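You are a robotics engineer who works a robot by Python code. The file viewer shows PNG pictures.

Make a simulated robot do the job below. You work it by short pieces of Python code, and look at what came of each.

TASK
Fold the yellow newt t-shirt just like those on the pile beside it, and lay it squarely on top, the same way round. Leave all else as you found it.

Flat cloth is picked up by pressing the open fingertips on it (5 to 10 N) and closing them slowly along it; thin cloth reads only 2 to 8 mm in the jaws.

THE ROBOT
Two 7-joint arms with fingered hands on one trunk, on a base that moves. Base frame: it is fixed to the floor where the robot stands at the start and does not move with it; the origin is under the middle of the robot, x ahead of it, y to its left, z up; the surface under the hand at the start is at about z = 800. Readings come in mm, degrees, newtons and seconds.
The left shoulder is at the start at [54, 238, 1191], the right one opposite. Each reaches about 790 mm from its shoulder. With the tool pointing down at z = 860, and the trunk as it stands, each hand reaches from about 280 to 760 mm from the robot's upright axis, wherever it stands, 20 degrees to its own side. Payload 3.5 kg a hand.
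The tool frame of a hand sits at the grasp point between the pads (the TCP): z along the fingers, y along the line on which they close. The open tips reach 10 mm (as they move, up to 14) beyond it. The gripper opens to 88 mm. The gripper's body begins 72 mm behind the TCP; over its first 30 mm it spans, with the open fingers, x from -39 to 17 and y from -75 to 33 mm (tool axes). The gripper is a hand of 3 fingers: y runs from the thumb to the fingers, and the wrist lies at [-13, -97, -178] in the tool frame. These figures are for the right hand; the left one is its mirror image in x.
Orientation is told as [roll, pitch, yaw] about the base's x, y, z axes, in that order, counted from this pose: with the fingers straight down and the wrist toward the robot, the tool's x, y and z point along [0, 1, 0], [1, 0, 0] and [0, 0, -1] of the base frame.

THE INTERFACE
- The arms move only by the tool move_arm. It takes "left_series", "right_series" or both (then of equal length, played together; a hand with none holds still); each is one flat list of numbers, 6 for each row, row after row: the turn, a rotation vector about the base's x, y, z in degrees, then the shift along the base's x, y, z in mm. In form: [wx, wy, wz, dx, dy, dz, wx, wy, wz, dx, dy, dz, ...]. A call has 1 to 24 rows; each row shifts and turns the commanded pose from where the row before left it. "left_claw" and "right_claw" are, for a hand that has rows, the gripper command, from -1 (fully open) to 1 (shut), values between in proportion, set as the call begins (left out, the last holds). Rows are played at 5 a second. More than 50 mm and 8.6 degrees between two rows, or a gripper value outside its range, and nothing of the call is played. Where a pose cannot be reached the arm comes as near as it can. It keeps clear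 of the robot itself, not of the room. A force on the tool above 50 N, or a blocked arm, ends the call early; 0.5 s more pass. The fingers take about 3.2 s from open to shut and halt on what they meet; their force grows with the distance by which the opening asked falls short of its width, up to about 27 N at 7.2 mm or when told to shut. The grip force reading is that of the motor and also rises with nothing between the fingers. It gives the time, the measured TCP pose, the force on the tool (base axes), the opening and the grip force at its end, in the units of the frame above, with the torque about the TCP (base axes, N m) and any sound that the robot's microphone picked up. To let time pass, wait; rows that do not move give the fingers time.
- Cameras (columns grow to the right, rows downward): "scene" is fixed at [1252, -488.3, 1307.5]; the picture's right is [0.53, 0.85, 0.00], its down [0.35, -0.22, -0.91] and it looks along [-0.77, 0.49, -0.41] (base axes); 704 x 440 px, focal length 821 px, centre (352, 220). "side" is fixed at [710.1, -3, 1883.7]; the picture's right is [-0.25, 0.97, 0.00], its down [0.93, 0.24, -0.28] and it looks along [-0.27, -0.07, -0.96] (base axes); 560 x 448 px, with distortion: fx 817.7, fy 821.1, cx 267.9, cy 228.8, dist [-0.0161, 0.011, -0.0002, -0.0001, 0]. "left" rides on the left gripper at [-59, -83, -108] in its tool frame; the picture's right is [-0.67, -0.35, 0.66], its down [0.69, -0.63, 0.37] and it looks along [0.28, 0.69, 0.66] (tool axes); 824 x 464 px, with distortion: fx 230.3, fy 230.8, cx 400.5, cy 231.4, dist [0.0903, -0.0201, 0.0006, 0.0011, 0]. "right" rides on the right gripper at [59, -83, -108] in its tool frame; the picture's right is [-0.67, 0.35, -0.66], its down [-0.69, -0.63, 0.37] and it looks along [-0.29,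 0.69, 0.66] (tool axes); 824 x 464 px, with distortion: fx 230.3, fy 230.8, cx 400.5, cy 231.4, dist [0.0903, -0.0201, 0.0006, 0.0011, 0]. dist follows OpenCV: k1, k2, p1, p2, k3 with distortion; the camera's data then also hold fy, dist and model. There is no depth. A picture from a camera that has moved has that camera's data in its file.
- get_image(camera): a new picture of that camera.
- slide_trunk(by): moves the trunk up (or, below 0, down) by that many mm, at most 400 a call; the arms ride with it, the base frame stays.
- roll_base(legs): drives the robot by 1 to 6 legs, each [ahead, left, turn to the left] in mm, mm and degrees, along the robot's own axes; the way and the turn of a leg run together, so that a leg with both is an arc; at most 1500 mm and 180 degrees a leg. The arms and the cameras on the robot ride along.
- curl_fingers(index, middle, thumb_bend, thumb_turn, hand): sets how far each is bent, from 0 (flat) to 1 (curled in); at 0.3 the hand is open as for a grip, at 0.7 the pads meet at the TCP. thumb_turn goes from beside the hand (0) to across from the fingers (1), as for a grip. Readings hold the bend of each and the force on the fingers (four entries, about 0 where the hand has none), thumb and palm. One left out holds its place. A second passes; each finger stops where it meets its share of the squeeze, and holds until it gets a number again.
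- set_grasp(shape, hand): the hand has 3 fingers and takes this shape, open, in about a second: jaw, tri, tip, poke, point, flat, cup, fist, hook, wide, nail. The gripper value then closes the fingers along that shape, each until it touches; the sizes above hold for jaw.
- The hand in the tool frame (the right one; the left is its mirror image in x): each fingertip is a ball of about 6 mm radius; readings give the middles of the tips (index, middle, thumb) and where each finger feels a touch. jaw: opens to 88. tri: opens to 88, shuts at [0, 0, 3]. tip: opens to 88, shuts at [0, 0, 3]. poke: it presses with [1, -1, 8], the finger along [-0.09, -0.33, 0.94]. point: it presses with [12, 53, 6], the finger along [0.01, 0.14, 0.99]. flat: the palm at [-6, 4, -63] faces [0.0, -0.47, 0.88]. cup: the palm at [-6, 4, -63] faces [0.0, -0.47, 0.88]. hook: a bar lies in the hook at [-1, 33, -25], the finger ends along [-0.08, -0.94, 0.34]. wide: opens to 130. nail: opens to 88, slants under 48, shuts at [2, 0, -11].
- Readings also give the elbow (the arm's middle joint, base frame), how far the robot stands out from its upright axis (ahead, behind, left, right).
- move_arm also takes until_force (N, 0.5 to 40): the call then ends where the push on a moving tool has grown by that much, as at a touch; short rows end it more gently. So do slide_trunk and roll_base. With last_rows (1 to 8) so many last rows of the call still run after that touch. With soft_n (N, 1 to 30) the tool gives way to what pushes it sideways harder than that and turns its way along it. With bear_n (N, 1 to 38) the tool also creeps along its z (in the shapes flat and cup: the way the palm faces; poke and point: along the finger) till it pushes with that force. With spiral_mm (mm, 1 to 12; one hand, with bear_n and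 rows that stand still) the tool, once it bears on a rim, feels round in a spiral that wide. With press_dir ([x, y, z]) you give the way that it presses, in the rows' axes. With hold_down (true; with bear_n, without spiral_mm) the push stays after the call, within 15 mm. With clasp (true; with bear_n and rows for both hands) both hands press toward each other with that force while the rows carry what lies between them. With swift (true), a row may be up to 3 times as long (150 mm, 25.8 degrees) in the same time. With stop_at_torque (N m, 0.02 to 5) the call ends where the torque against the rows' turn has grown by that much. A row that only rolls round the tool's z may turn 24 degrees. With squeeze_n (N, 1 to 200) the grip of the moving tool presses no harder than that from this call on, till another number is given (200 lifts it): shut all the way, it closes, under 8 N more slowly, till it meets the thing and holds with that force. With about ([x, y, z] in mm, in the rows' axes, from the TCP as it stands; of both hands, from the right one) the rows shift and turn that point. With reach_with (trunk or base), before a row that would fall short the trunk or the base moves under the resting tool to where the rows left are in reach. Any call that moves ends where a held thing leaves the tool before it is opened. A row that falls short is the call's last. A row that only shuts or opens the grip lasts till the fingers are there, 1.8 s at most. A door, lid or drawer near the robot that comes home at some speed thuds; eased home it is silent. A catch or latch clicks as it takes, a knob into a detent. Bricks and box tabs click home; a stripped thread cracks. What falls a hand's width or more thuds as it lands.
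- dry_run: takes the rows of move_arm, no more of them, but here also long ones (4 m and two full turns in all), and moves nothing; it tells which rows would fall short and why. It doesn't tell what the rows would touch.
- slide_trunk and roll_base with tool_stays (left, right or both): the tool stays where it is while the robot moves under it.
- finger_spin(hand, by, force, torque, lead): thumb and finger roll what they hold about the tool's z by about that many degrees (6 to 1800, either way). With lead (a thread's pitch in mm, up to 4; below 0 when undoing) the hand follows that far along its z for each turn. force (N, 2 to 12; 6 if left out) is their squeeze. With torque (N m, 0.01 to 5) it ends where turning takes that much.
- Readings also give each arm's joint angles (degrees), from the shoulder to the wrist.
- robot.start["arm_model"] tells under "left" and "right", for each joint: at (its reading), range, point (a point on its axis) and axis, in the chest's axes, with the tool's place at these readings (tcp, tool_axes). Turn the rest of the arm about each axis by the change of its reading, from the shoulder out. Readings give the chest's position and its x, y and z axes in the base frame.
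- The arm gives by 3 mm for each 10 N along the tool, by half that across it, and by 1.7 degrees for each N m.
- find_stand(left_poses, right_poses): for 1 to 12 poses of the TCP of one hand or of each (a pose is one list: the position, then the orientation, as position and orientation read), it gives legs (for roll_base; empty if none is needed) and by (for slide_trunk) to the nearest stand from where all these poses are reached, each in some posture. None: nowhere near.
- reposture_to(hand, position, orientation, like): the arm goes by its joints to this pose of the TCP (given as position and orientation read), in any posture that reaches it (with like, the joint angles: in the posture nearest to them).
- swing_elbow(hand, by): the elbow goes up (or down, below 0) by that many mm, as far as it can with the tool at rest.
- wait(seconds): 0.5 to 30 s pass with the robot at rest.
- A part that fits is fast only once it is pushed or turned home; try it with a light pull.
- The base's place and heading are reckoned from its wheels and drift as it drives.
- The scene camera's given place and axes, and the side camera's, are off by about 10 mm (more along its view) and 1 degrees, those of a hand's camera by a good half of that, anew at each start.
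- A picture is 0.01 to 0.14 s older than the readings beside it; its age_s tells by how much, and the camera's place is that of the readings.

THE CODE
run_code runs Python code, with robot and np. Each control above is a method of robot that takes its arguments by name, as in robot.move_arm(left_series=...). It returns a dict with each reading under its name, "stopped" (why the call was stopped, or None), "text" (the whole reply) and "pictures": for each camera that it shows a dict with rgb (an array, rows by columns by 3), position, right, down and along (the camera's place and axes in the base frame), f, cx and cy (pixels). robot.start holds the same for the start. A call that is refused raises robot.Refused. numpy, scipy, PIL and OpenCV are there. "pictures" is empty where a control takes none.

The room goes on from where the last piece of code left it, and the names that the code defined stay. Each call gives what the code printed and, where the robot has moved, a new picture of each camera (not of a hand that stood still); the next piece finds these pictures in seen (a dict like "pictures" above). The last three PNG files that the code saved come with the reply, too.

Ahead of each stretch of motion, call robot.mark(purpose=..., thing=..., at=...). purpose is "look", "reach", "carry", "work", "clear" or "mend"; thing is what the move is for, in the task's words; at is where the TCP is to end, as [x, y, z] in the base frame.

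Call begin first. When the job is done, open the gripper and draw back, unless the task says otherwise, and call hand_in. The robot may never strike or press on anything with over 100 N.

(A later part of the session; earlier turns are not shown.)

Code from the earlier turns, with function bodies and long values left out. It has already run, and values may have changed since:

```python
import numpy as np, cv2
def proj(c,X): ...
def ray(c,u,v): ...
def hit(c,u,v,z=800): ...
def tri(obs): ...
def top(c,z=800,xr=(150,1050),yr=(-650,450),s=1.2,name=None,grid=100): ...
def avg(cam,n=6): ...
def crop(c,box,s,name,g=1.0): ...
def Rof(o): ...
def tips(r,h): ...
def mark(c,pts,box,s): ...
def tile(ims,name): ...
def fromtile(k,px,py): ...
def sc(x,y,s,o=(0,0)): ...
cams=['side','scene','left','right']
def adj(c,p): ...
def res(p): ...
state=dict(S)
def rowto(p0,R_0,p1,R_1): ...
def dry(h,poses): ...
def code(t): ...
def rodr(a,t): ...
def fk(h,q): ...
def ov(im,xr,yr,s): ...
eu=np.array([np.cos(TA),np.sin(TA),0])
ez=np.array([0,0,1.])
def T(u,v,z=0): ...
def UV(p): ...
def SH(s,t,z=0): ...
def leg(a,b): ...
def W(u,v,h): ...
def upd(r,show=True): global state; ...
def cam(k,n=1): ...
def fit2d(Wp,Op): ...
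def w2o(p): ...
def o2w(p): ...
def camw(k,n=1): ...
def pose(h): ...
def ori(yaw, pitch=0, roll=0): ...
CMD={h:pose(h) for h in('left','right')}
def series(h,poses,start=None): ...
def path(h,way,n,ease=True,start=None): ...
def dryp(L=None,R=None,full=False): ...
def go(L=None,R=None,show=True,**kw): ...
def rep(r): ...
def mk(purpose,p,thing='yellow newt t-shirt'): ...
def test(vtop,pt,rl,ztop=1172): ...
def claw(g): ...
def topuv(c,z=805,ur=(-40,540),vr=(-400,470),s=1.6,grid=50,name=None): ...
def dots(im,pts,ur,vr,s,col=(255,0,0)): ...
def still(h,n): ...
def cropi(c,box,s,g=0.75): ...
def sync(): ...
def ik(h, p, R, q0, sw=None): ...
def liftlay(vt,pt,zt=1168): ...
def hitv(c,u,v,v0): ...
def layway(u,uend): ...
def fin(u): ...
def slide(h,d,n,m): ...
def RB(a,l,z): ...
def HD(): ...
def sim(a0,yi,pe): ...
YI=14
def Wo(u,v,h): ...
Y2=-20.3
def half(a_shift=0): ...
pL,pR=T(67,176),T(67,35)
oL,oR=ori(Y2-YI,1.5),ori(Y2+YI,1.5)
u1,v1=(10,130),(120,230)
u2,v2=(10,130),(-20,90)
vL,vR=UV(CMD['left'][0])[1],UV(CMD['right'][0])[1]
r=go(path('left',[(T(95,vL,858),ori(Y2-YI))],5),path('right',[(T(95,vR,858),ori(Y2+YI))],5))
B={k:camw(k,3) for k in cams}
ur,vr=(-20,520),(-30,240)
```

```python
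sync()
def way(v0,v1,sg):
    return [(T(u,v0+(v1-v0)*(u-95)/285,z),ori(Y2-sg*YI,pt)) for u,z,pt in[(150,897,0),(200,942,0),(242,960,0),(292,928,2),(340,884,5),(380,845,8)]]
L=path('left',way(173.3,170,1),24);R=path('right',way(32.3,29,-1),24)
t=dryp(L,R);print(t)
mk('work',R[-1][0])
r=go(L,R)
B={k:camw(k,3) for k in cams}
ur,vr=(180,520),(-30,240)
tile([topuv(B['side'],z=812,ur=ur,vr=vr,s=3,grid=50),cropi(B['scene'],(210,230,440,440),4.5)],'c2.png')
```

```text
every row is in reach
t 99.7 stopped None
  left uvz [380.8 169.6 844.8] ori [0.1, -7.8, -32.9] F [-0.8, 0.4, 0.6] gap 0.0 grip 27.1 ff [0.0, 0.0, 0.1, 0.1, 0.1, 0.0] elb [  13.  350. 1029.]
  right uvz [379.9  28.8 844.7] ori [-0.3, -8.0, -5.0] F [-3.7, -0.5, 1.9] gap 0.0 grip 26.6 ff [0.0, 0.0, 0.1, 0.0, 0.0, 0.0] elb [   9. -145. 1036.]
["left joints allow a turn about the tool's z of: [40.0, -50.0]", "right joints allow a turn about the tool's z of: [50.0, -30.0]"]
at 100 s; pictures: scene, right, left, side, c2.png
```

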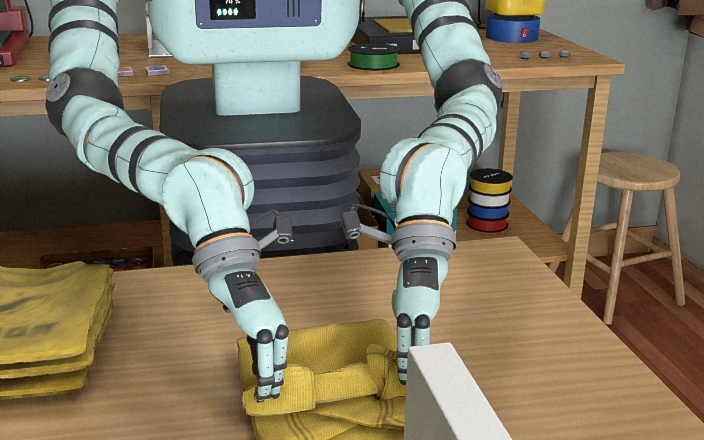

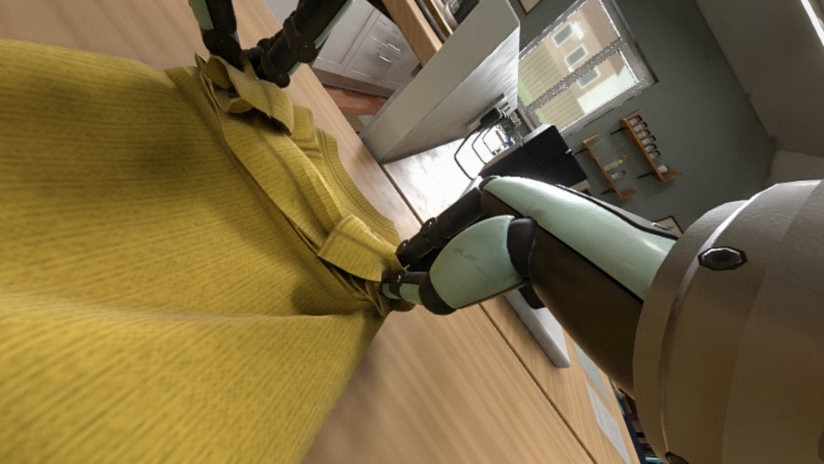

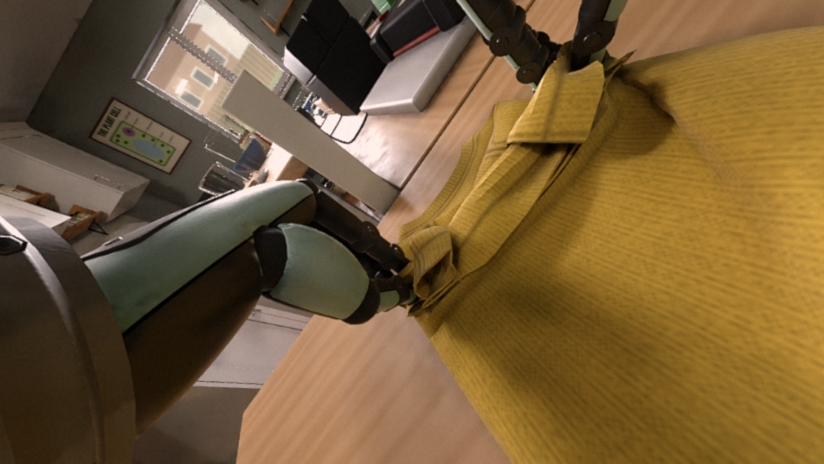

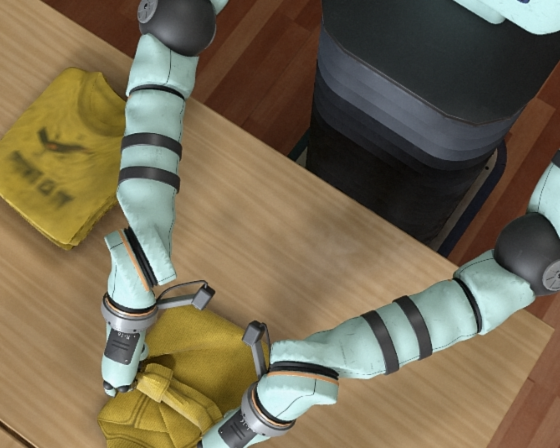

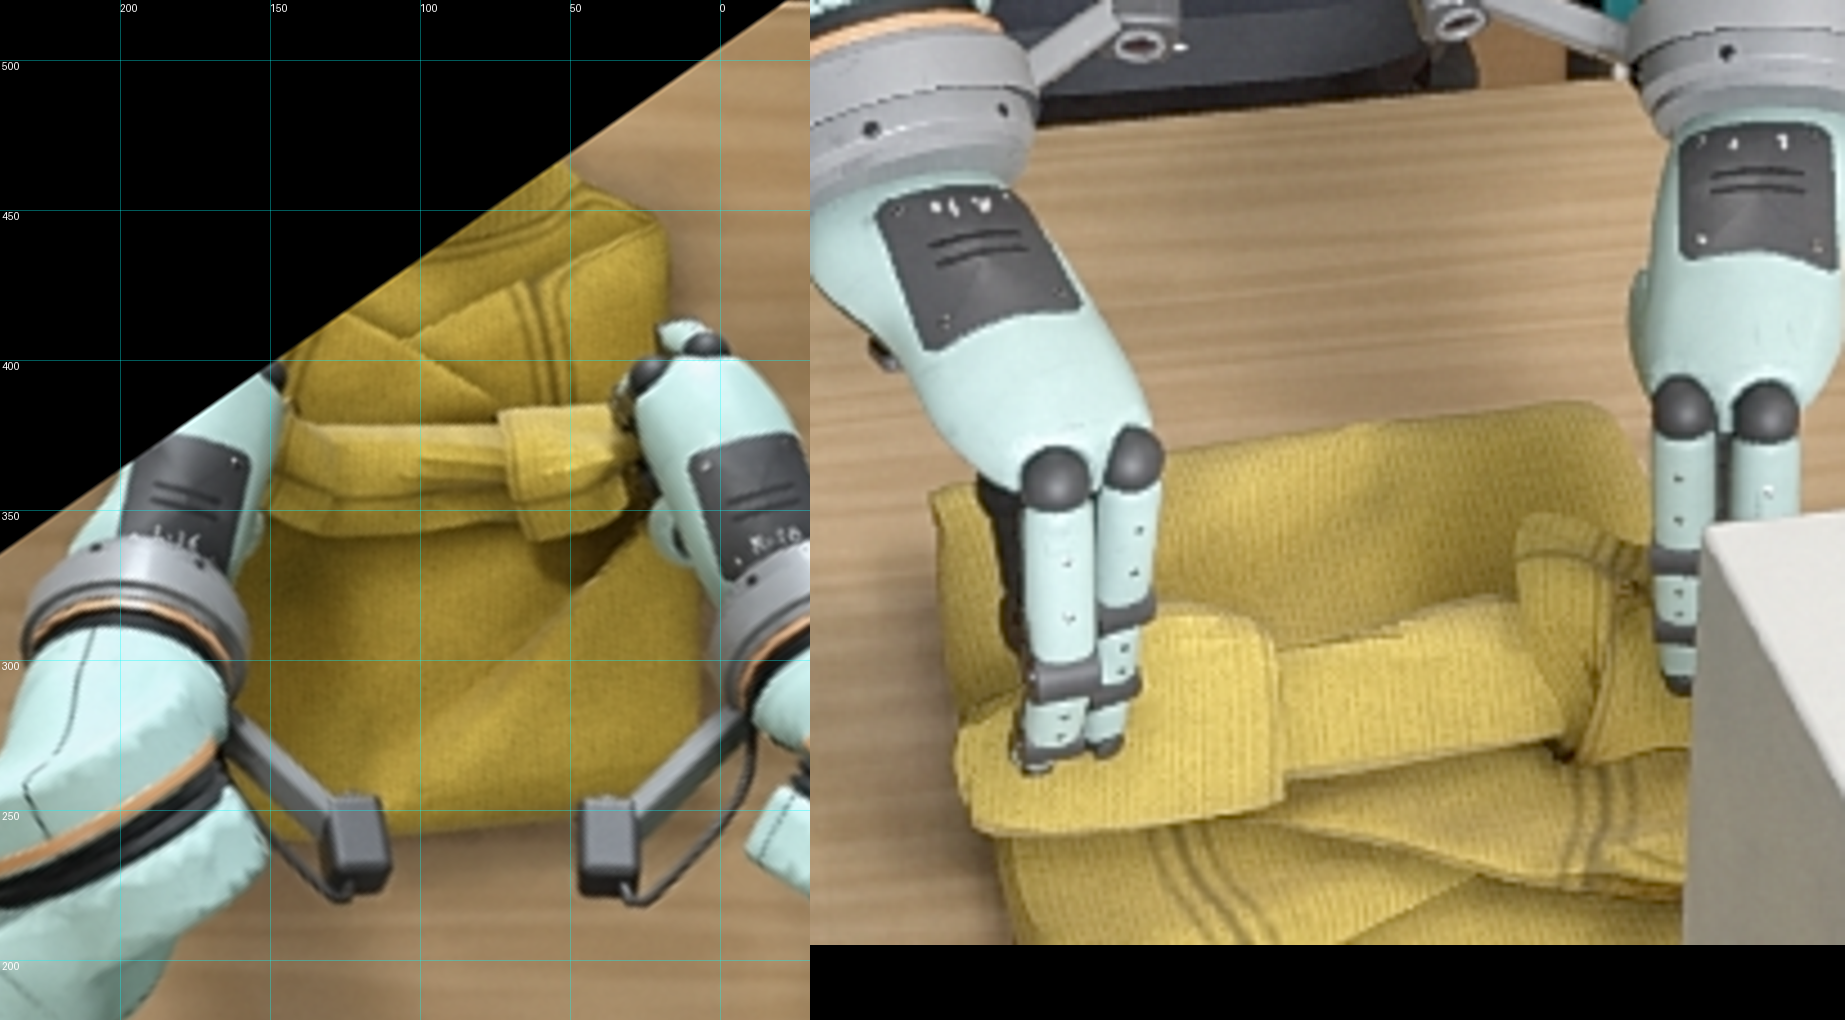

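```python
L=path('left',[(T(402,170,836),ori(Y2-YI,10))],4);R=path('right',[(T(393,30,836),ori(Y2+YI,10))],4)
L2=path('left',[(T(422,167,834),ori(Y2-YI,16))],7,ease=False,start=L[-1]);R2=path('right',[(T(414,33,834),ori(Y2+YI,16))],7,ease=False,start=R[-1])
L3=path('left',[(T(436,165,838),ori(Y2-YI,21)),(T(430,168,875),ori(Y2-YI,19)),(T(330,176,900),ori(Y2-YI,8)),(T(275,176,885),ori(Y2-YI,1.5))],14,start=L2[-1])
R3=path('right',[(T(432,35,838),ori(Y2+YI,21)),(T(426,32,875),ori(Y2+YI,19)),(T(330,28,900),ori(Y2+YI,8)),(T(275,28,885),ori(Y2+YI,1.5))],14,start=R2[-1])
t=dryp(L+L2+L3[:13],R+R2+R3[:13]);print(t)
if 'every row' in t:
    go(L,R,show=False)
    mk('clear',R2[-1][0])
    go(L2,R2,left_claw=claw(38),right_claw=claw(38))
    mk('reach',R3[-1][0])
    r=go(L3,R3)
    B={k:camw(k,3) for k in cams}
    tile([topuv(B['side'],z=815,ur=ur,vr=vr,s=3,grid=50),cropi(B['scene'],(210,230,440,440),4.5)],'c2.png')
```

```text
every row is in reach
t 104.1 stopped None
  left uvz [422.6 166.4 835.1] ori [0.0, -15.5, -32.9] F [-0.7, 0.5, 1.0] gap 36.3 grip 0.0 ff [0.0, 0.0, 0.1, 0.1, 0.1, 0.0] elb [  26.  317. 1051.]
  right uvz [414.7  32.4 833.6] ori [0.2, -15.9, -5.1] F [-4.3, -0.8, 2.9] gap 37.4 grip 0.1 ff [0.0, 0.0, 0.0, 0.0, 0.0, 0.0] elb [  18. -117. 1052.]
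["left joints allow a turn about the tool's z of: [0.0, -30.0]", "right joints allow a turn about the tool's z of: [30.0, 0.0]"]
t 108.0 stopped None
  left uvz [275.8 175.7 885.4] ori [0.2, -1.2, -33.0] F [-0.6, -1.8, 0.8] gap 38.6 grip 0.0 ff [0.0, 0.0, 0.0, 0.0, 0.1, 0.0] elb [-25. 402. 990.]
  right uvz [275.5  27.6 885.5] ori [-0.1, -1.2, -5.2] F [-2.3, 0.9, 0.0] gap 37.8 grip 0.1 ff [0.1, 0.0, 0.0, 0.0, 0.0, 0.0] elb [ -24. -204. 1002.]
["left joints allow a turn about the tool's z of: [100.0, -110.0]", "right joints allow a turn about the tool's z of: [100.0, -100.0]"]
at 108 s; pictures: scene, right, left, side, c2.png
```

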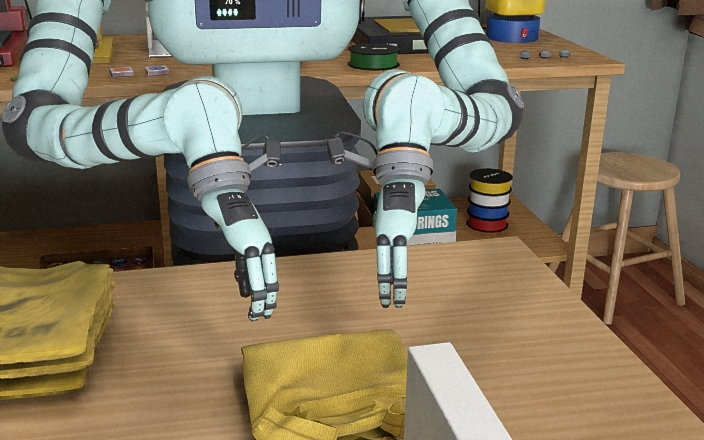

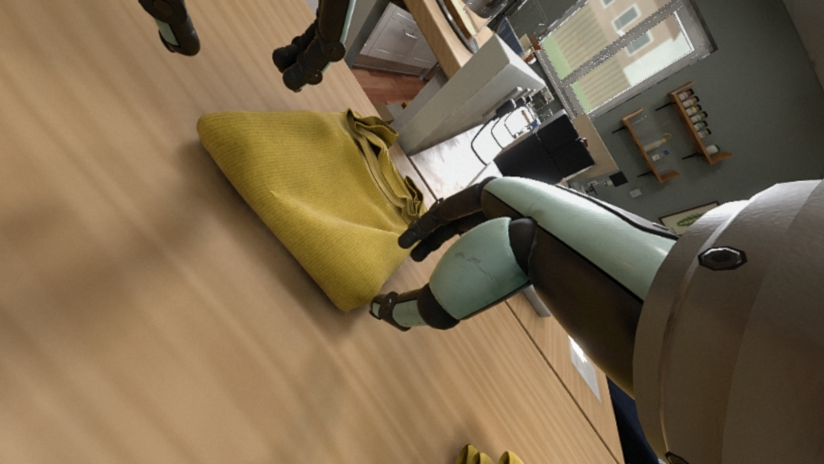

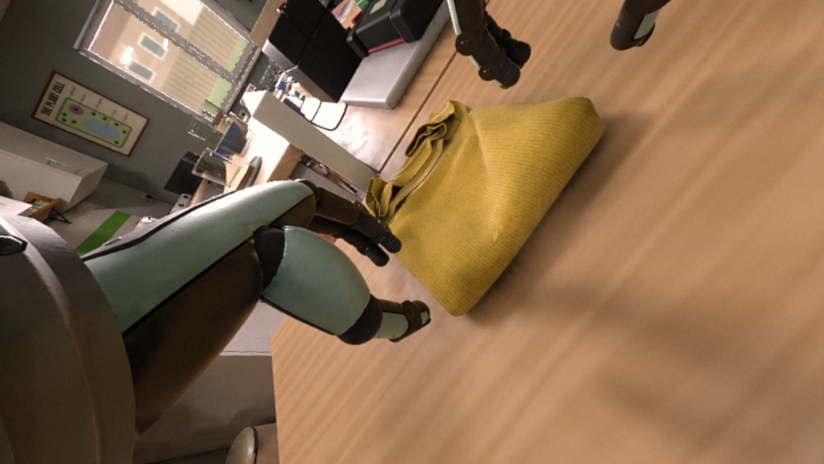

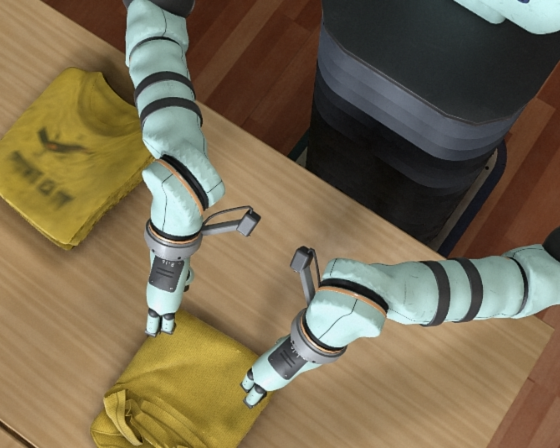

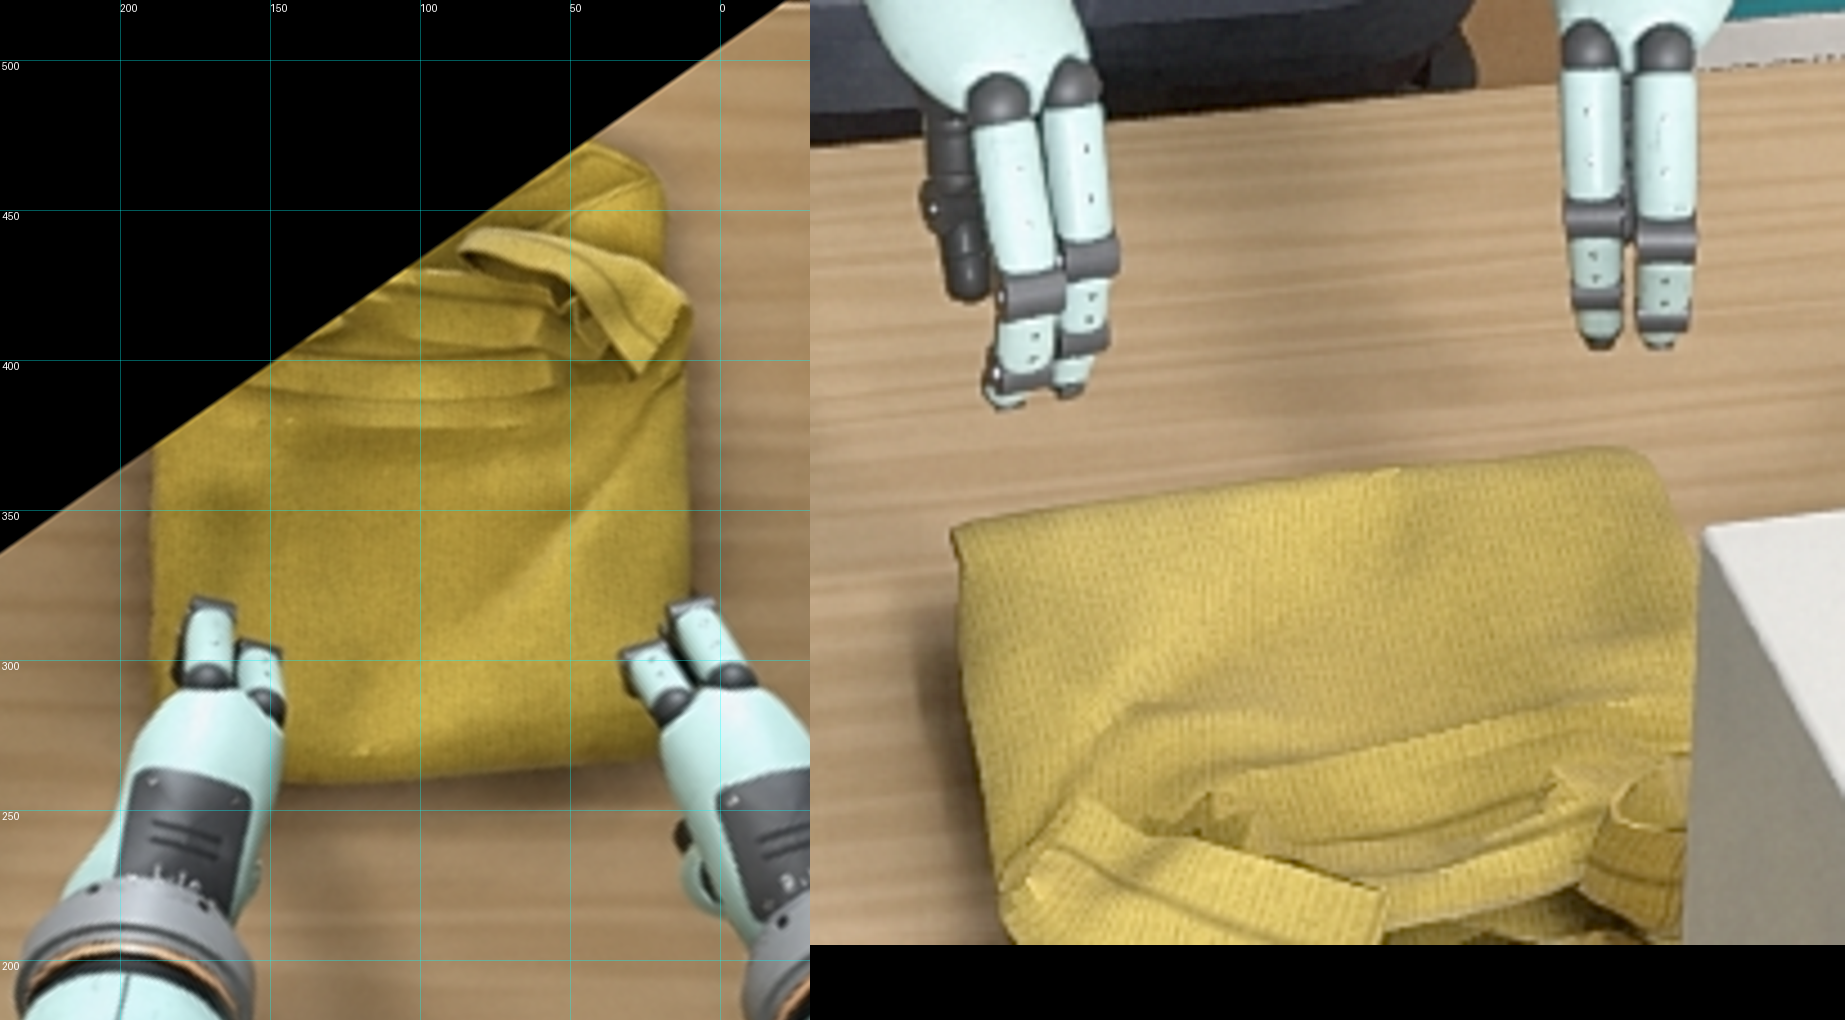

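```python
tile([cropi(B['left'],(350,70,510,250),5.5),cropi(B['right'],(310,80,450,260),5.5)],'c1.png')
def sidepx(u,v,z=815): return tuple(proj(B['side'],T(u,v,z)))
def scpx(x,y): return sc(x-810,y,4.5,(210,230))
for n,a,b in[('flap corner',(394,27),(1080,795)),('body corner',(391,56),(1210,793)),('flap fold',(435,87),(1385,888)),('fold nick',(269,119),(1395,468))]:
    X,e=tri([(B['side'],*sidepx(*a)),(B['scene'],*scpx(*b))]);print(n,UV(X).round(1),np.round(e,1))
ims=[]
for z in(820,828):
    ims.append(topuv(B['scene'],z=z,ur=(240,460),vr=(-10,210),s=3,grid=50))
ims.append(topuv(B['side'],z=824,ur=(240,460),vr=(-10,210),s=3,grid=50))
tile(ims,'c2.png')
```

```text
flap corner [393.5  31.4 835.7] [0.2 0.2]
body corner [390.8  59.1 830.3] [0.5 0.5]
flap fold [433.8  89.5 833.2] [0.1 0.1]
fold nick [271.  122.4 832. ] [1.5 1.5]
at 108 s; pictures: c1.png, c2.png
```

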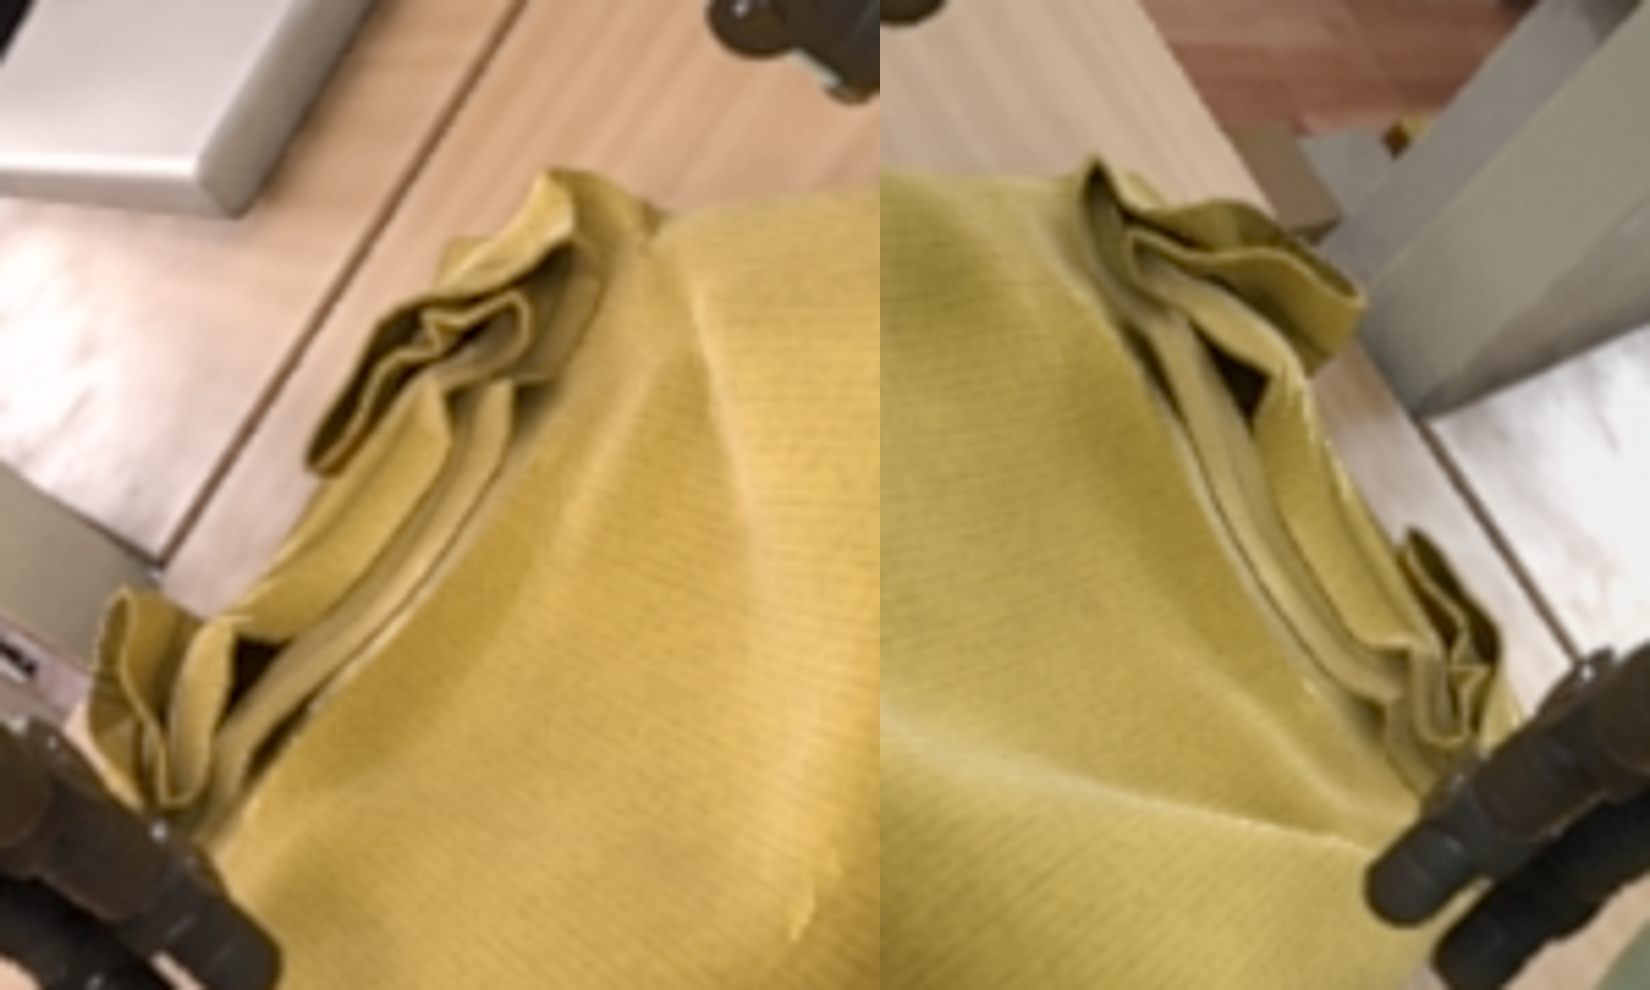

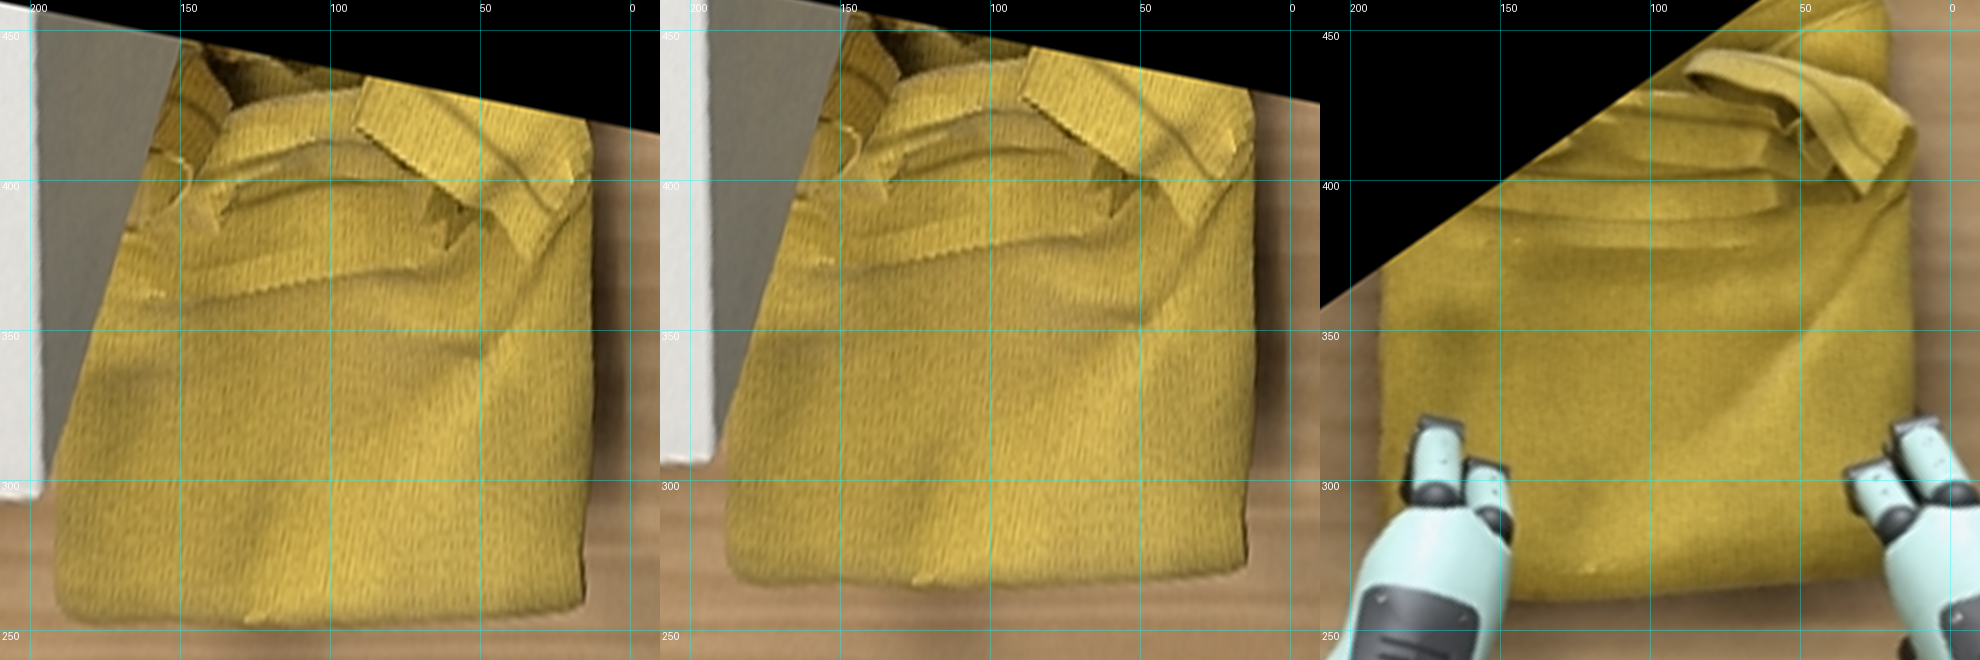

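```python
sync()
def stroke(v,sg):
    y=Y2-sg*19
    a=path('left' if sg>0 else 'right',[(T(365,v,860),ori(y,8)),(T(383,v,830),ori(y,10))],8)
    b=path('left',[(T(420,v,831),ori(y,18)),(T(456,v,833),ori(y,28))],12,ease=False,start=a[-1])
    return a+b
L,R=stroke(153,1),stroke(48,-1)
t=dryp(L,R,True);print(t)
if 'every row' in t:
    mk('mend',R[-1][0])
    r=go(L,R,left_claw=claw(13),right_claw=claw(13))
    B={k:camw(k,3) for k in cams}
    topuv(B['side'],z=820,ur=(220,520),vr=(-30,240),s=3,grid=50,name='c2.png')
```

```text
left hand would fall short: row 18, 19, 20 (row 18: the arm is stretched; short by 8.0 mm and 2.0 degrees; the last pose is in reach with the trunk moved by -100.0 mm; with reach_with the robot looks for a place from which the rows are in reach)
right hand would fall short: row 15, 16, 17, 18, 19, 20 (row 15: the arm is stretched; short by 7.0 mm and 2.0 degrees; the last pose is in reach with the trunk moved by -100.0 mm; with reach_with the robot looks for a place from which the rows are in reach)
left fingertips at the last pose, as now bent (base frame): [[795.0, -141.0, 842.0], [804.0, -130.0, 842.0], [763.0, -110.0, 819.0]]
right fingertips at the last pose, as now bent (base frame): [[769.0, -217.0, 841.0], [769.0, -231.0, 841.0], [724.0, -222.0, 819.0]]
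at 108 s; pictures: scene, side
```

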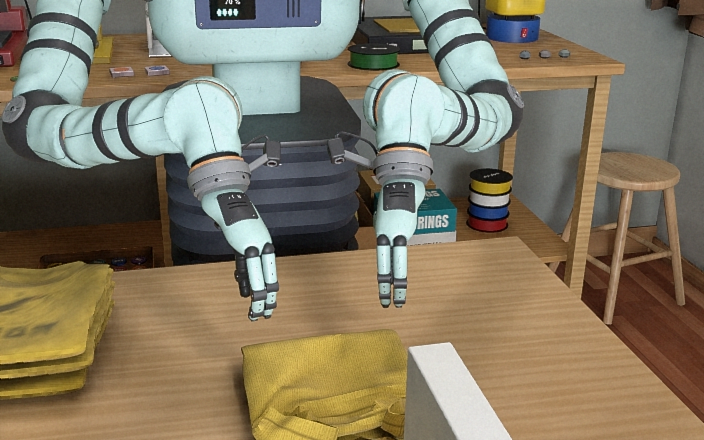

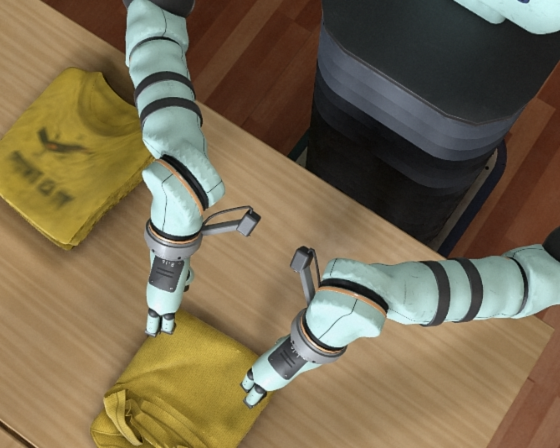

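```python
mk('mend',T(456,48,833))
r=upd(robot.roll_base(legs=[[45,0,0]]),False);sync();rep(r)
L,R=stroke(153,1),stroke(48,-1)
t=dryp(L,R);print(t)
if 'every row' in t:
    r=go(L,R,left_claw=claw(13),right_claw=claw(13))
    B={k:camw(k,3) for k in cams}
    topuv(B['side'],z=820,ur=(220,520),vr=(-30,240),s=3,grid=50,name='c2.png')
```

```text
t 109.4 stopped None
  left uvz [322.4 174.9 883.5] ori [0.1, -1.0, -32.9] F [-1.9, -0.3, -0.1] gap 38.6 grip 0.1 ff [0.0, 0.0, 0.1, 0.0, 0.1, 0.1] elb [ 19. 400. 990.]
  right uvz [322.   27.3 883.1] ori [0.0, -1.0, -5.2] F [-3.1, 0.0, 1.9] gap 37.8 grip 0.0 ff [0.1, 0.0, 0.0, 0.1, 0.0, 0.0] elb [  20. -205. 1002.]
every row is in reach
t 114.1 stopped None
  left uvz [454.1 152.9 834.9] ori [0.1, -28.1, -38.2] F [-1.0, 0.4, -0.2] gap 14.0 grip 0.0 ff [0.0, 0.1, 0.1, 0.1, 0.1, 0.0] elb [  43.  345. 1008.]
  right uvz [454.5  47.8 834.4] ori [-0.4, -28.0, 0.3] F [-1.9, -0.3, 0.7] gap 12.9 grip 0.1 ff [0.1, 0.1, 0.0, 0.1, 0.0, 0.0] elb [  44. -137. 1021.]
["left joints allow a turn about the tool's z of: [10.0, -60.0]", "right joints allow a turn about the tool's z of: [50.0, -10.0]"]
at 114 s; pictures: scene, right, left, side, c2.png
```

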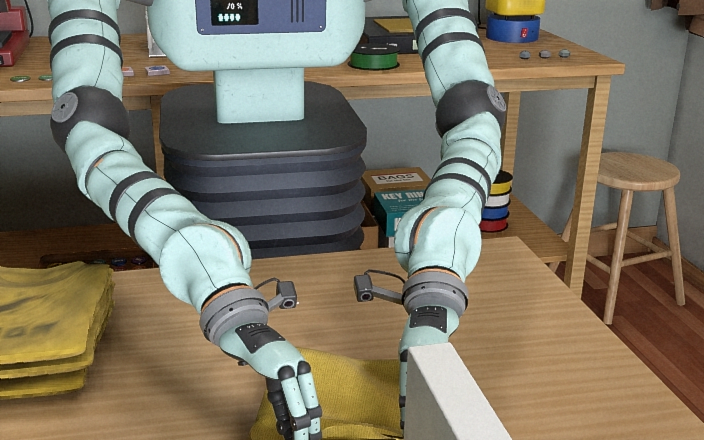

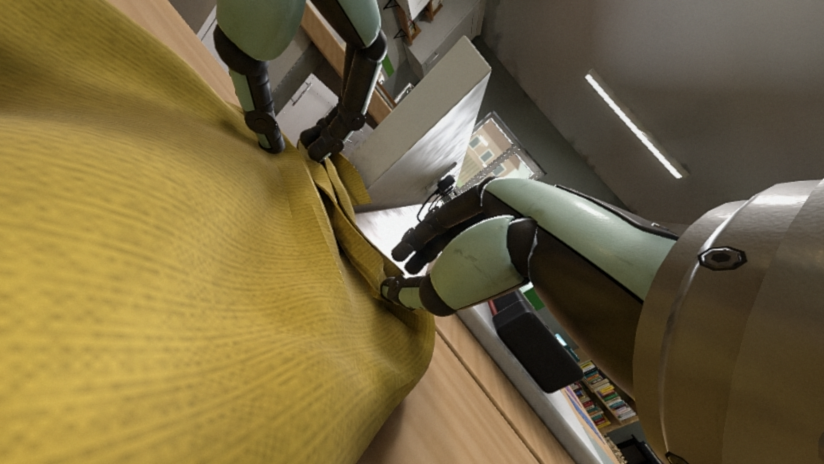

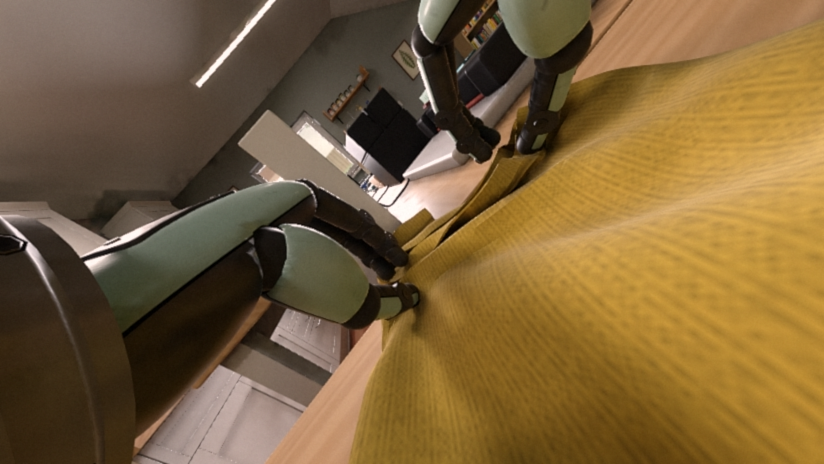

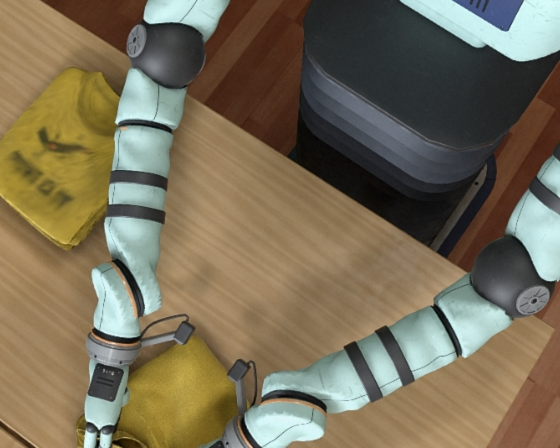

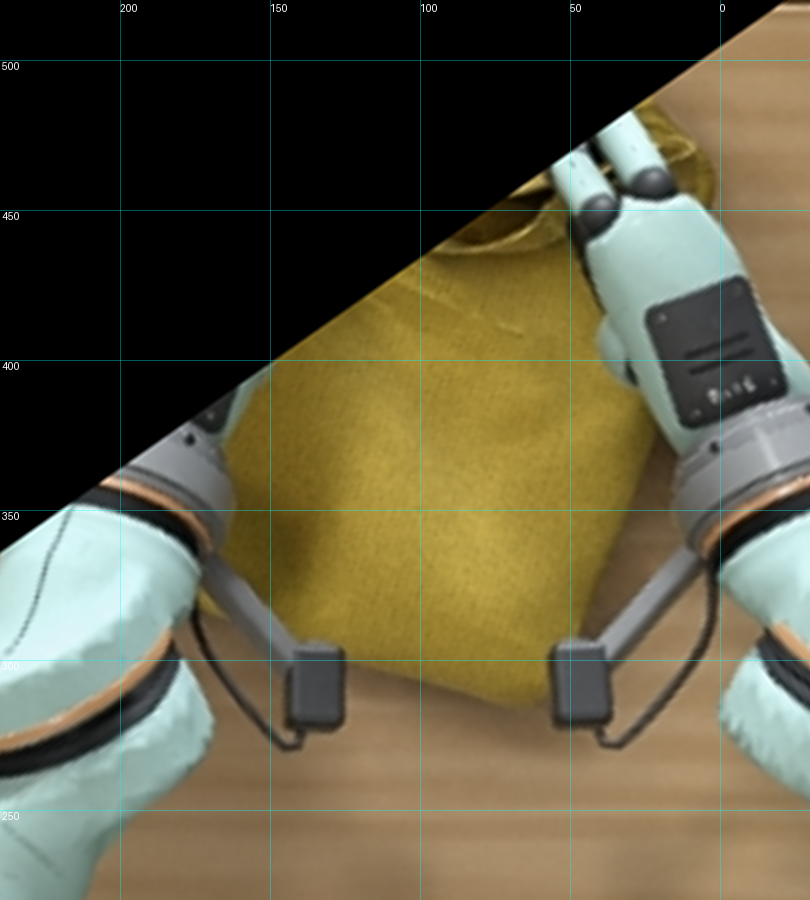

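```python
sync()
mk('mend',T(330,40,900))
L=path('left',[(T(452,153,872),ori(Y2-19,26)),(T(400,170,905),ori(Y2-19,14)),(T(345,200,900),ori(Y2-22,3))],12)
R=path('right',[(T(452,48,872),ori(Y2+19,26)),(T(390,50,905),ori(Y2+12,14)),(T(310,55,900),ori(Y2+3,3))],12)
t=dryp(L,R);print(t)
r=go(L[:4],R[:4],show=False)
r=go(L[4:],R[4:],left_claw=claw(38),right_claw=claw(38))
B={k:camw(k,3) for k in cams}
ur,vr=(250,560),(-30,280)
tile([topuv(B[k],z=818,ur=ur,vr=vr,s=2,grid=50) for k in('side','left','right')],'c1.png')
tile([cropi(B['left'],(320,60,640,360),3),cropi(B['right'],(180,60,480,360),3)],'c2.png')
```

```text
every row is in reach
t 117.6 stopped None
  left uvz [344.5 200.  899.8] ori [0.0, -3.2, -40.9] F [1.1, 0.1, 0.4] gap 37.4 grip 0.1 ff [0.1, 0.1, 0.0, 0.1, 0.1, 0.1] elb [  31.  432. 1018.]
  right uvz [309.1  55.1 900.4] ori [0.2, -3.3, -16.4] F [-3.8, -0.2, 2.1] gap 37.4 grip 0.0 ff [0.0, 0.0, 0.1, 0.0, 0.0, 0.0] elb [  10. -159.  982.]
["left joints allow a turn about the tool's z of: [90.0, -120.0]", "right joints allow a turn about the tool's z of: [60.0, -120.0]"]
at 118 s; pictures: scene, right, left, side, c1.png, c2.png
```

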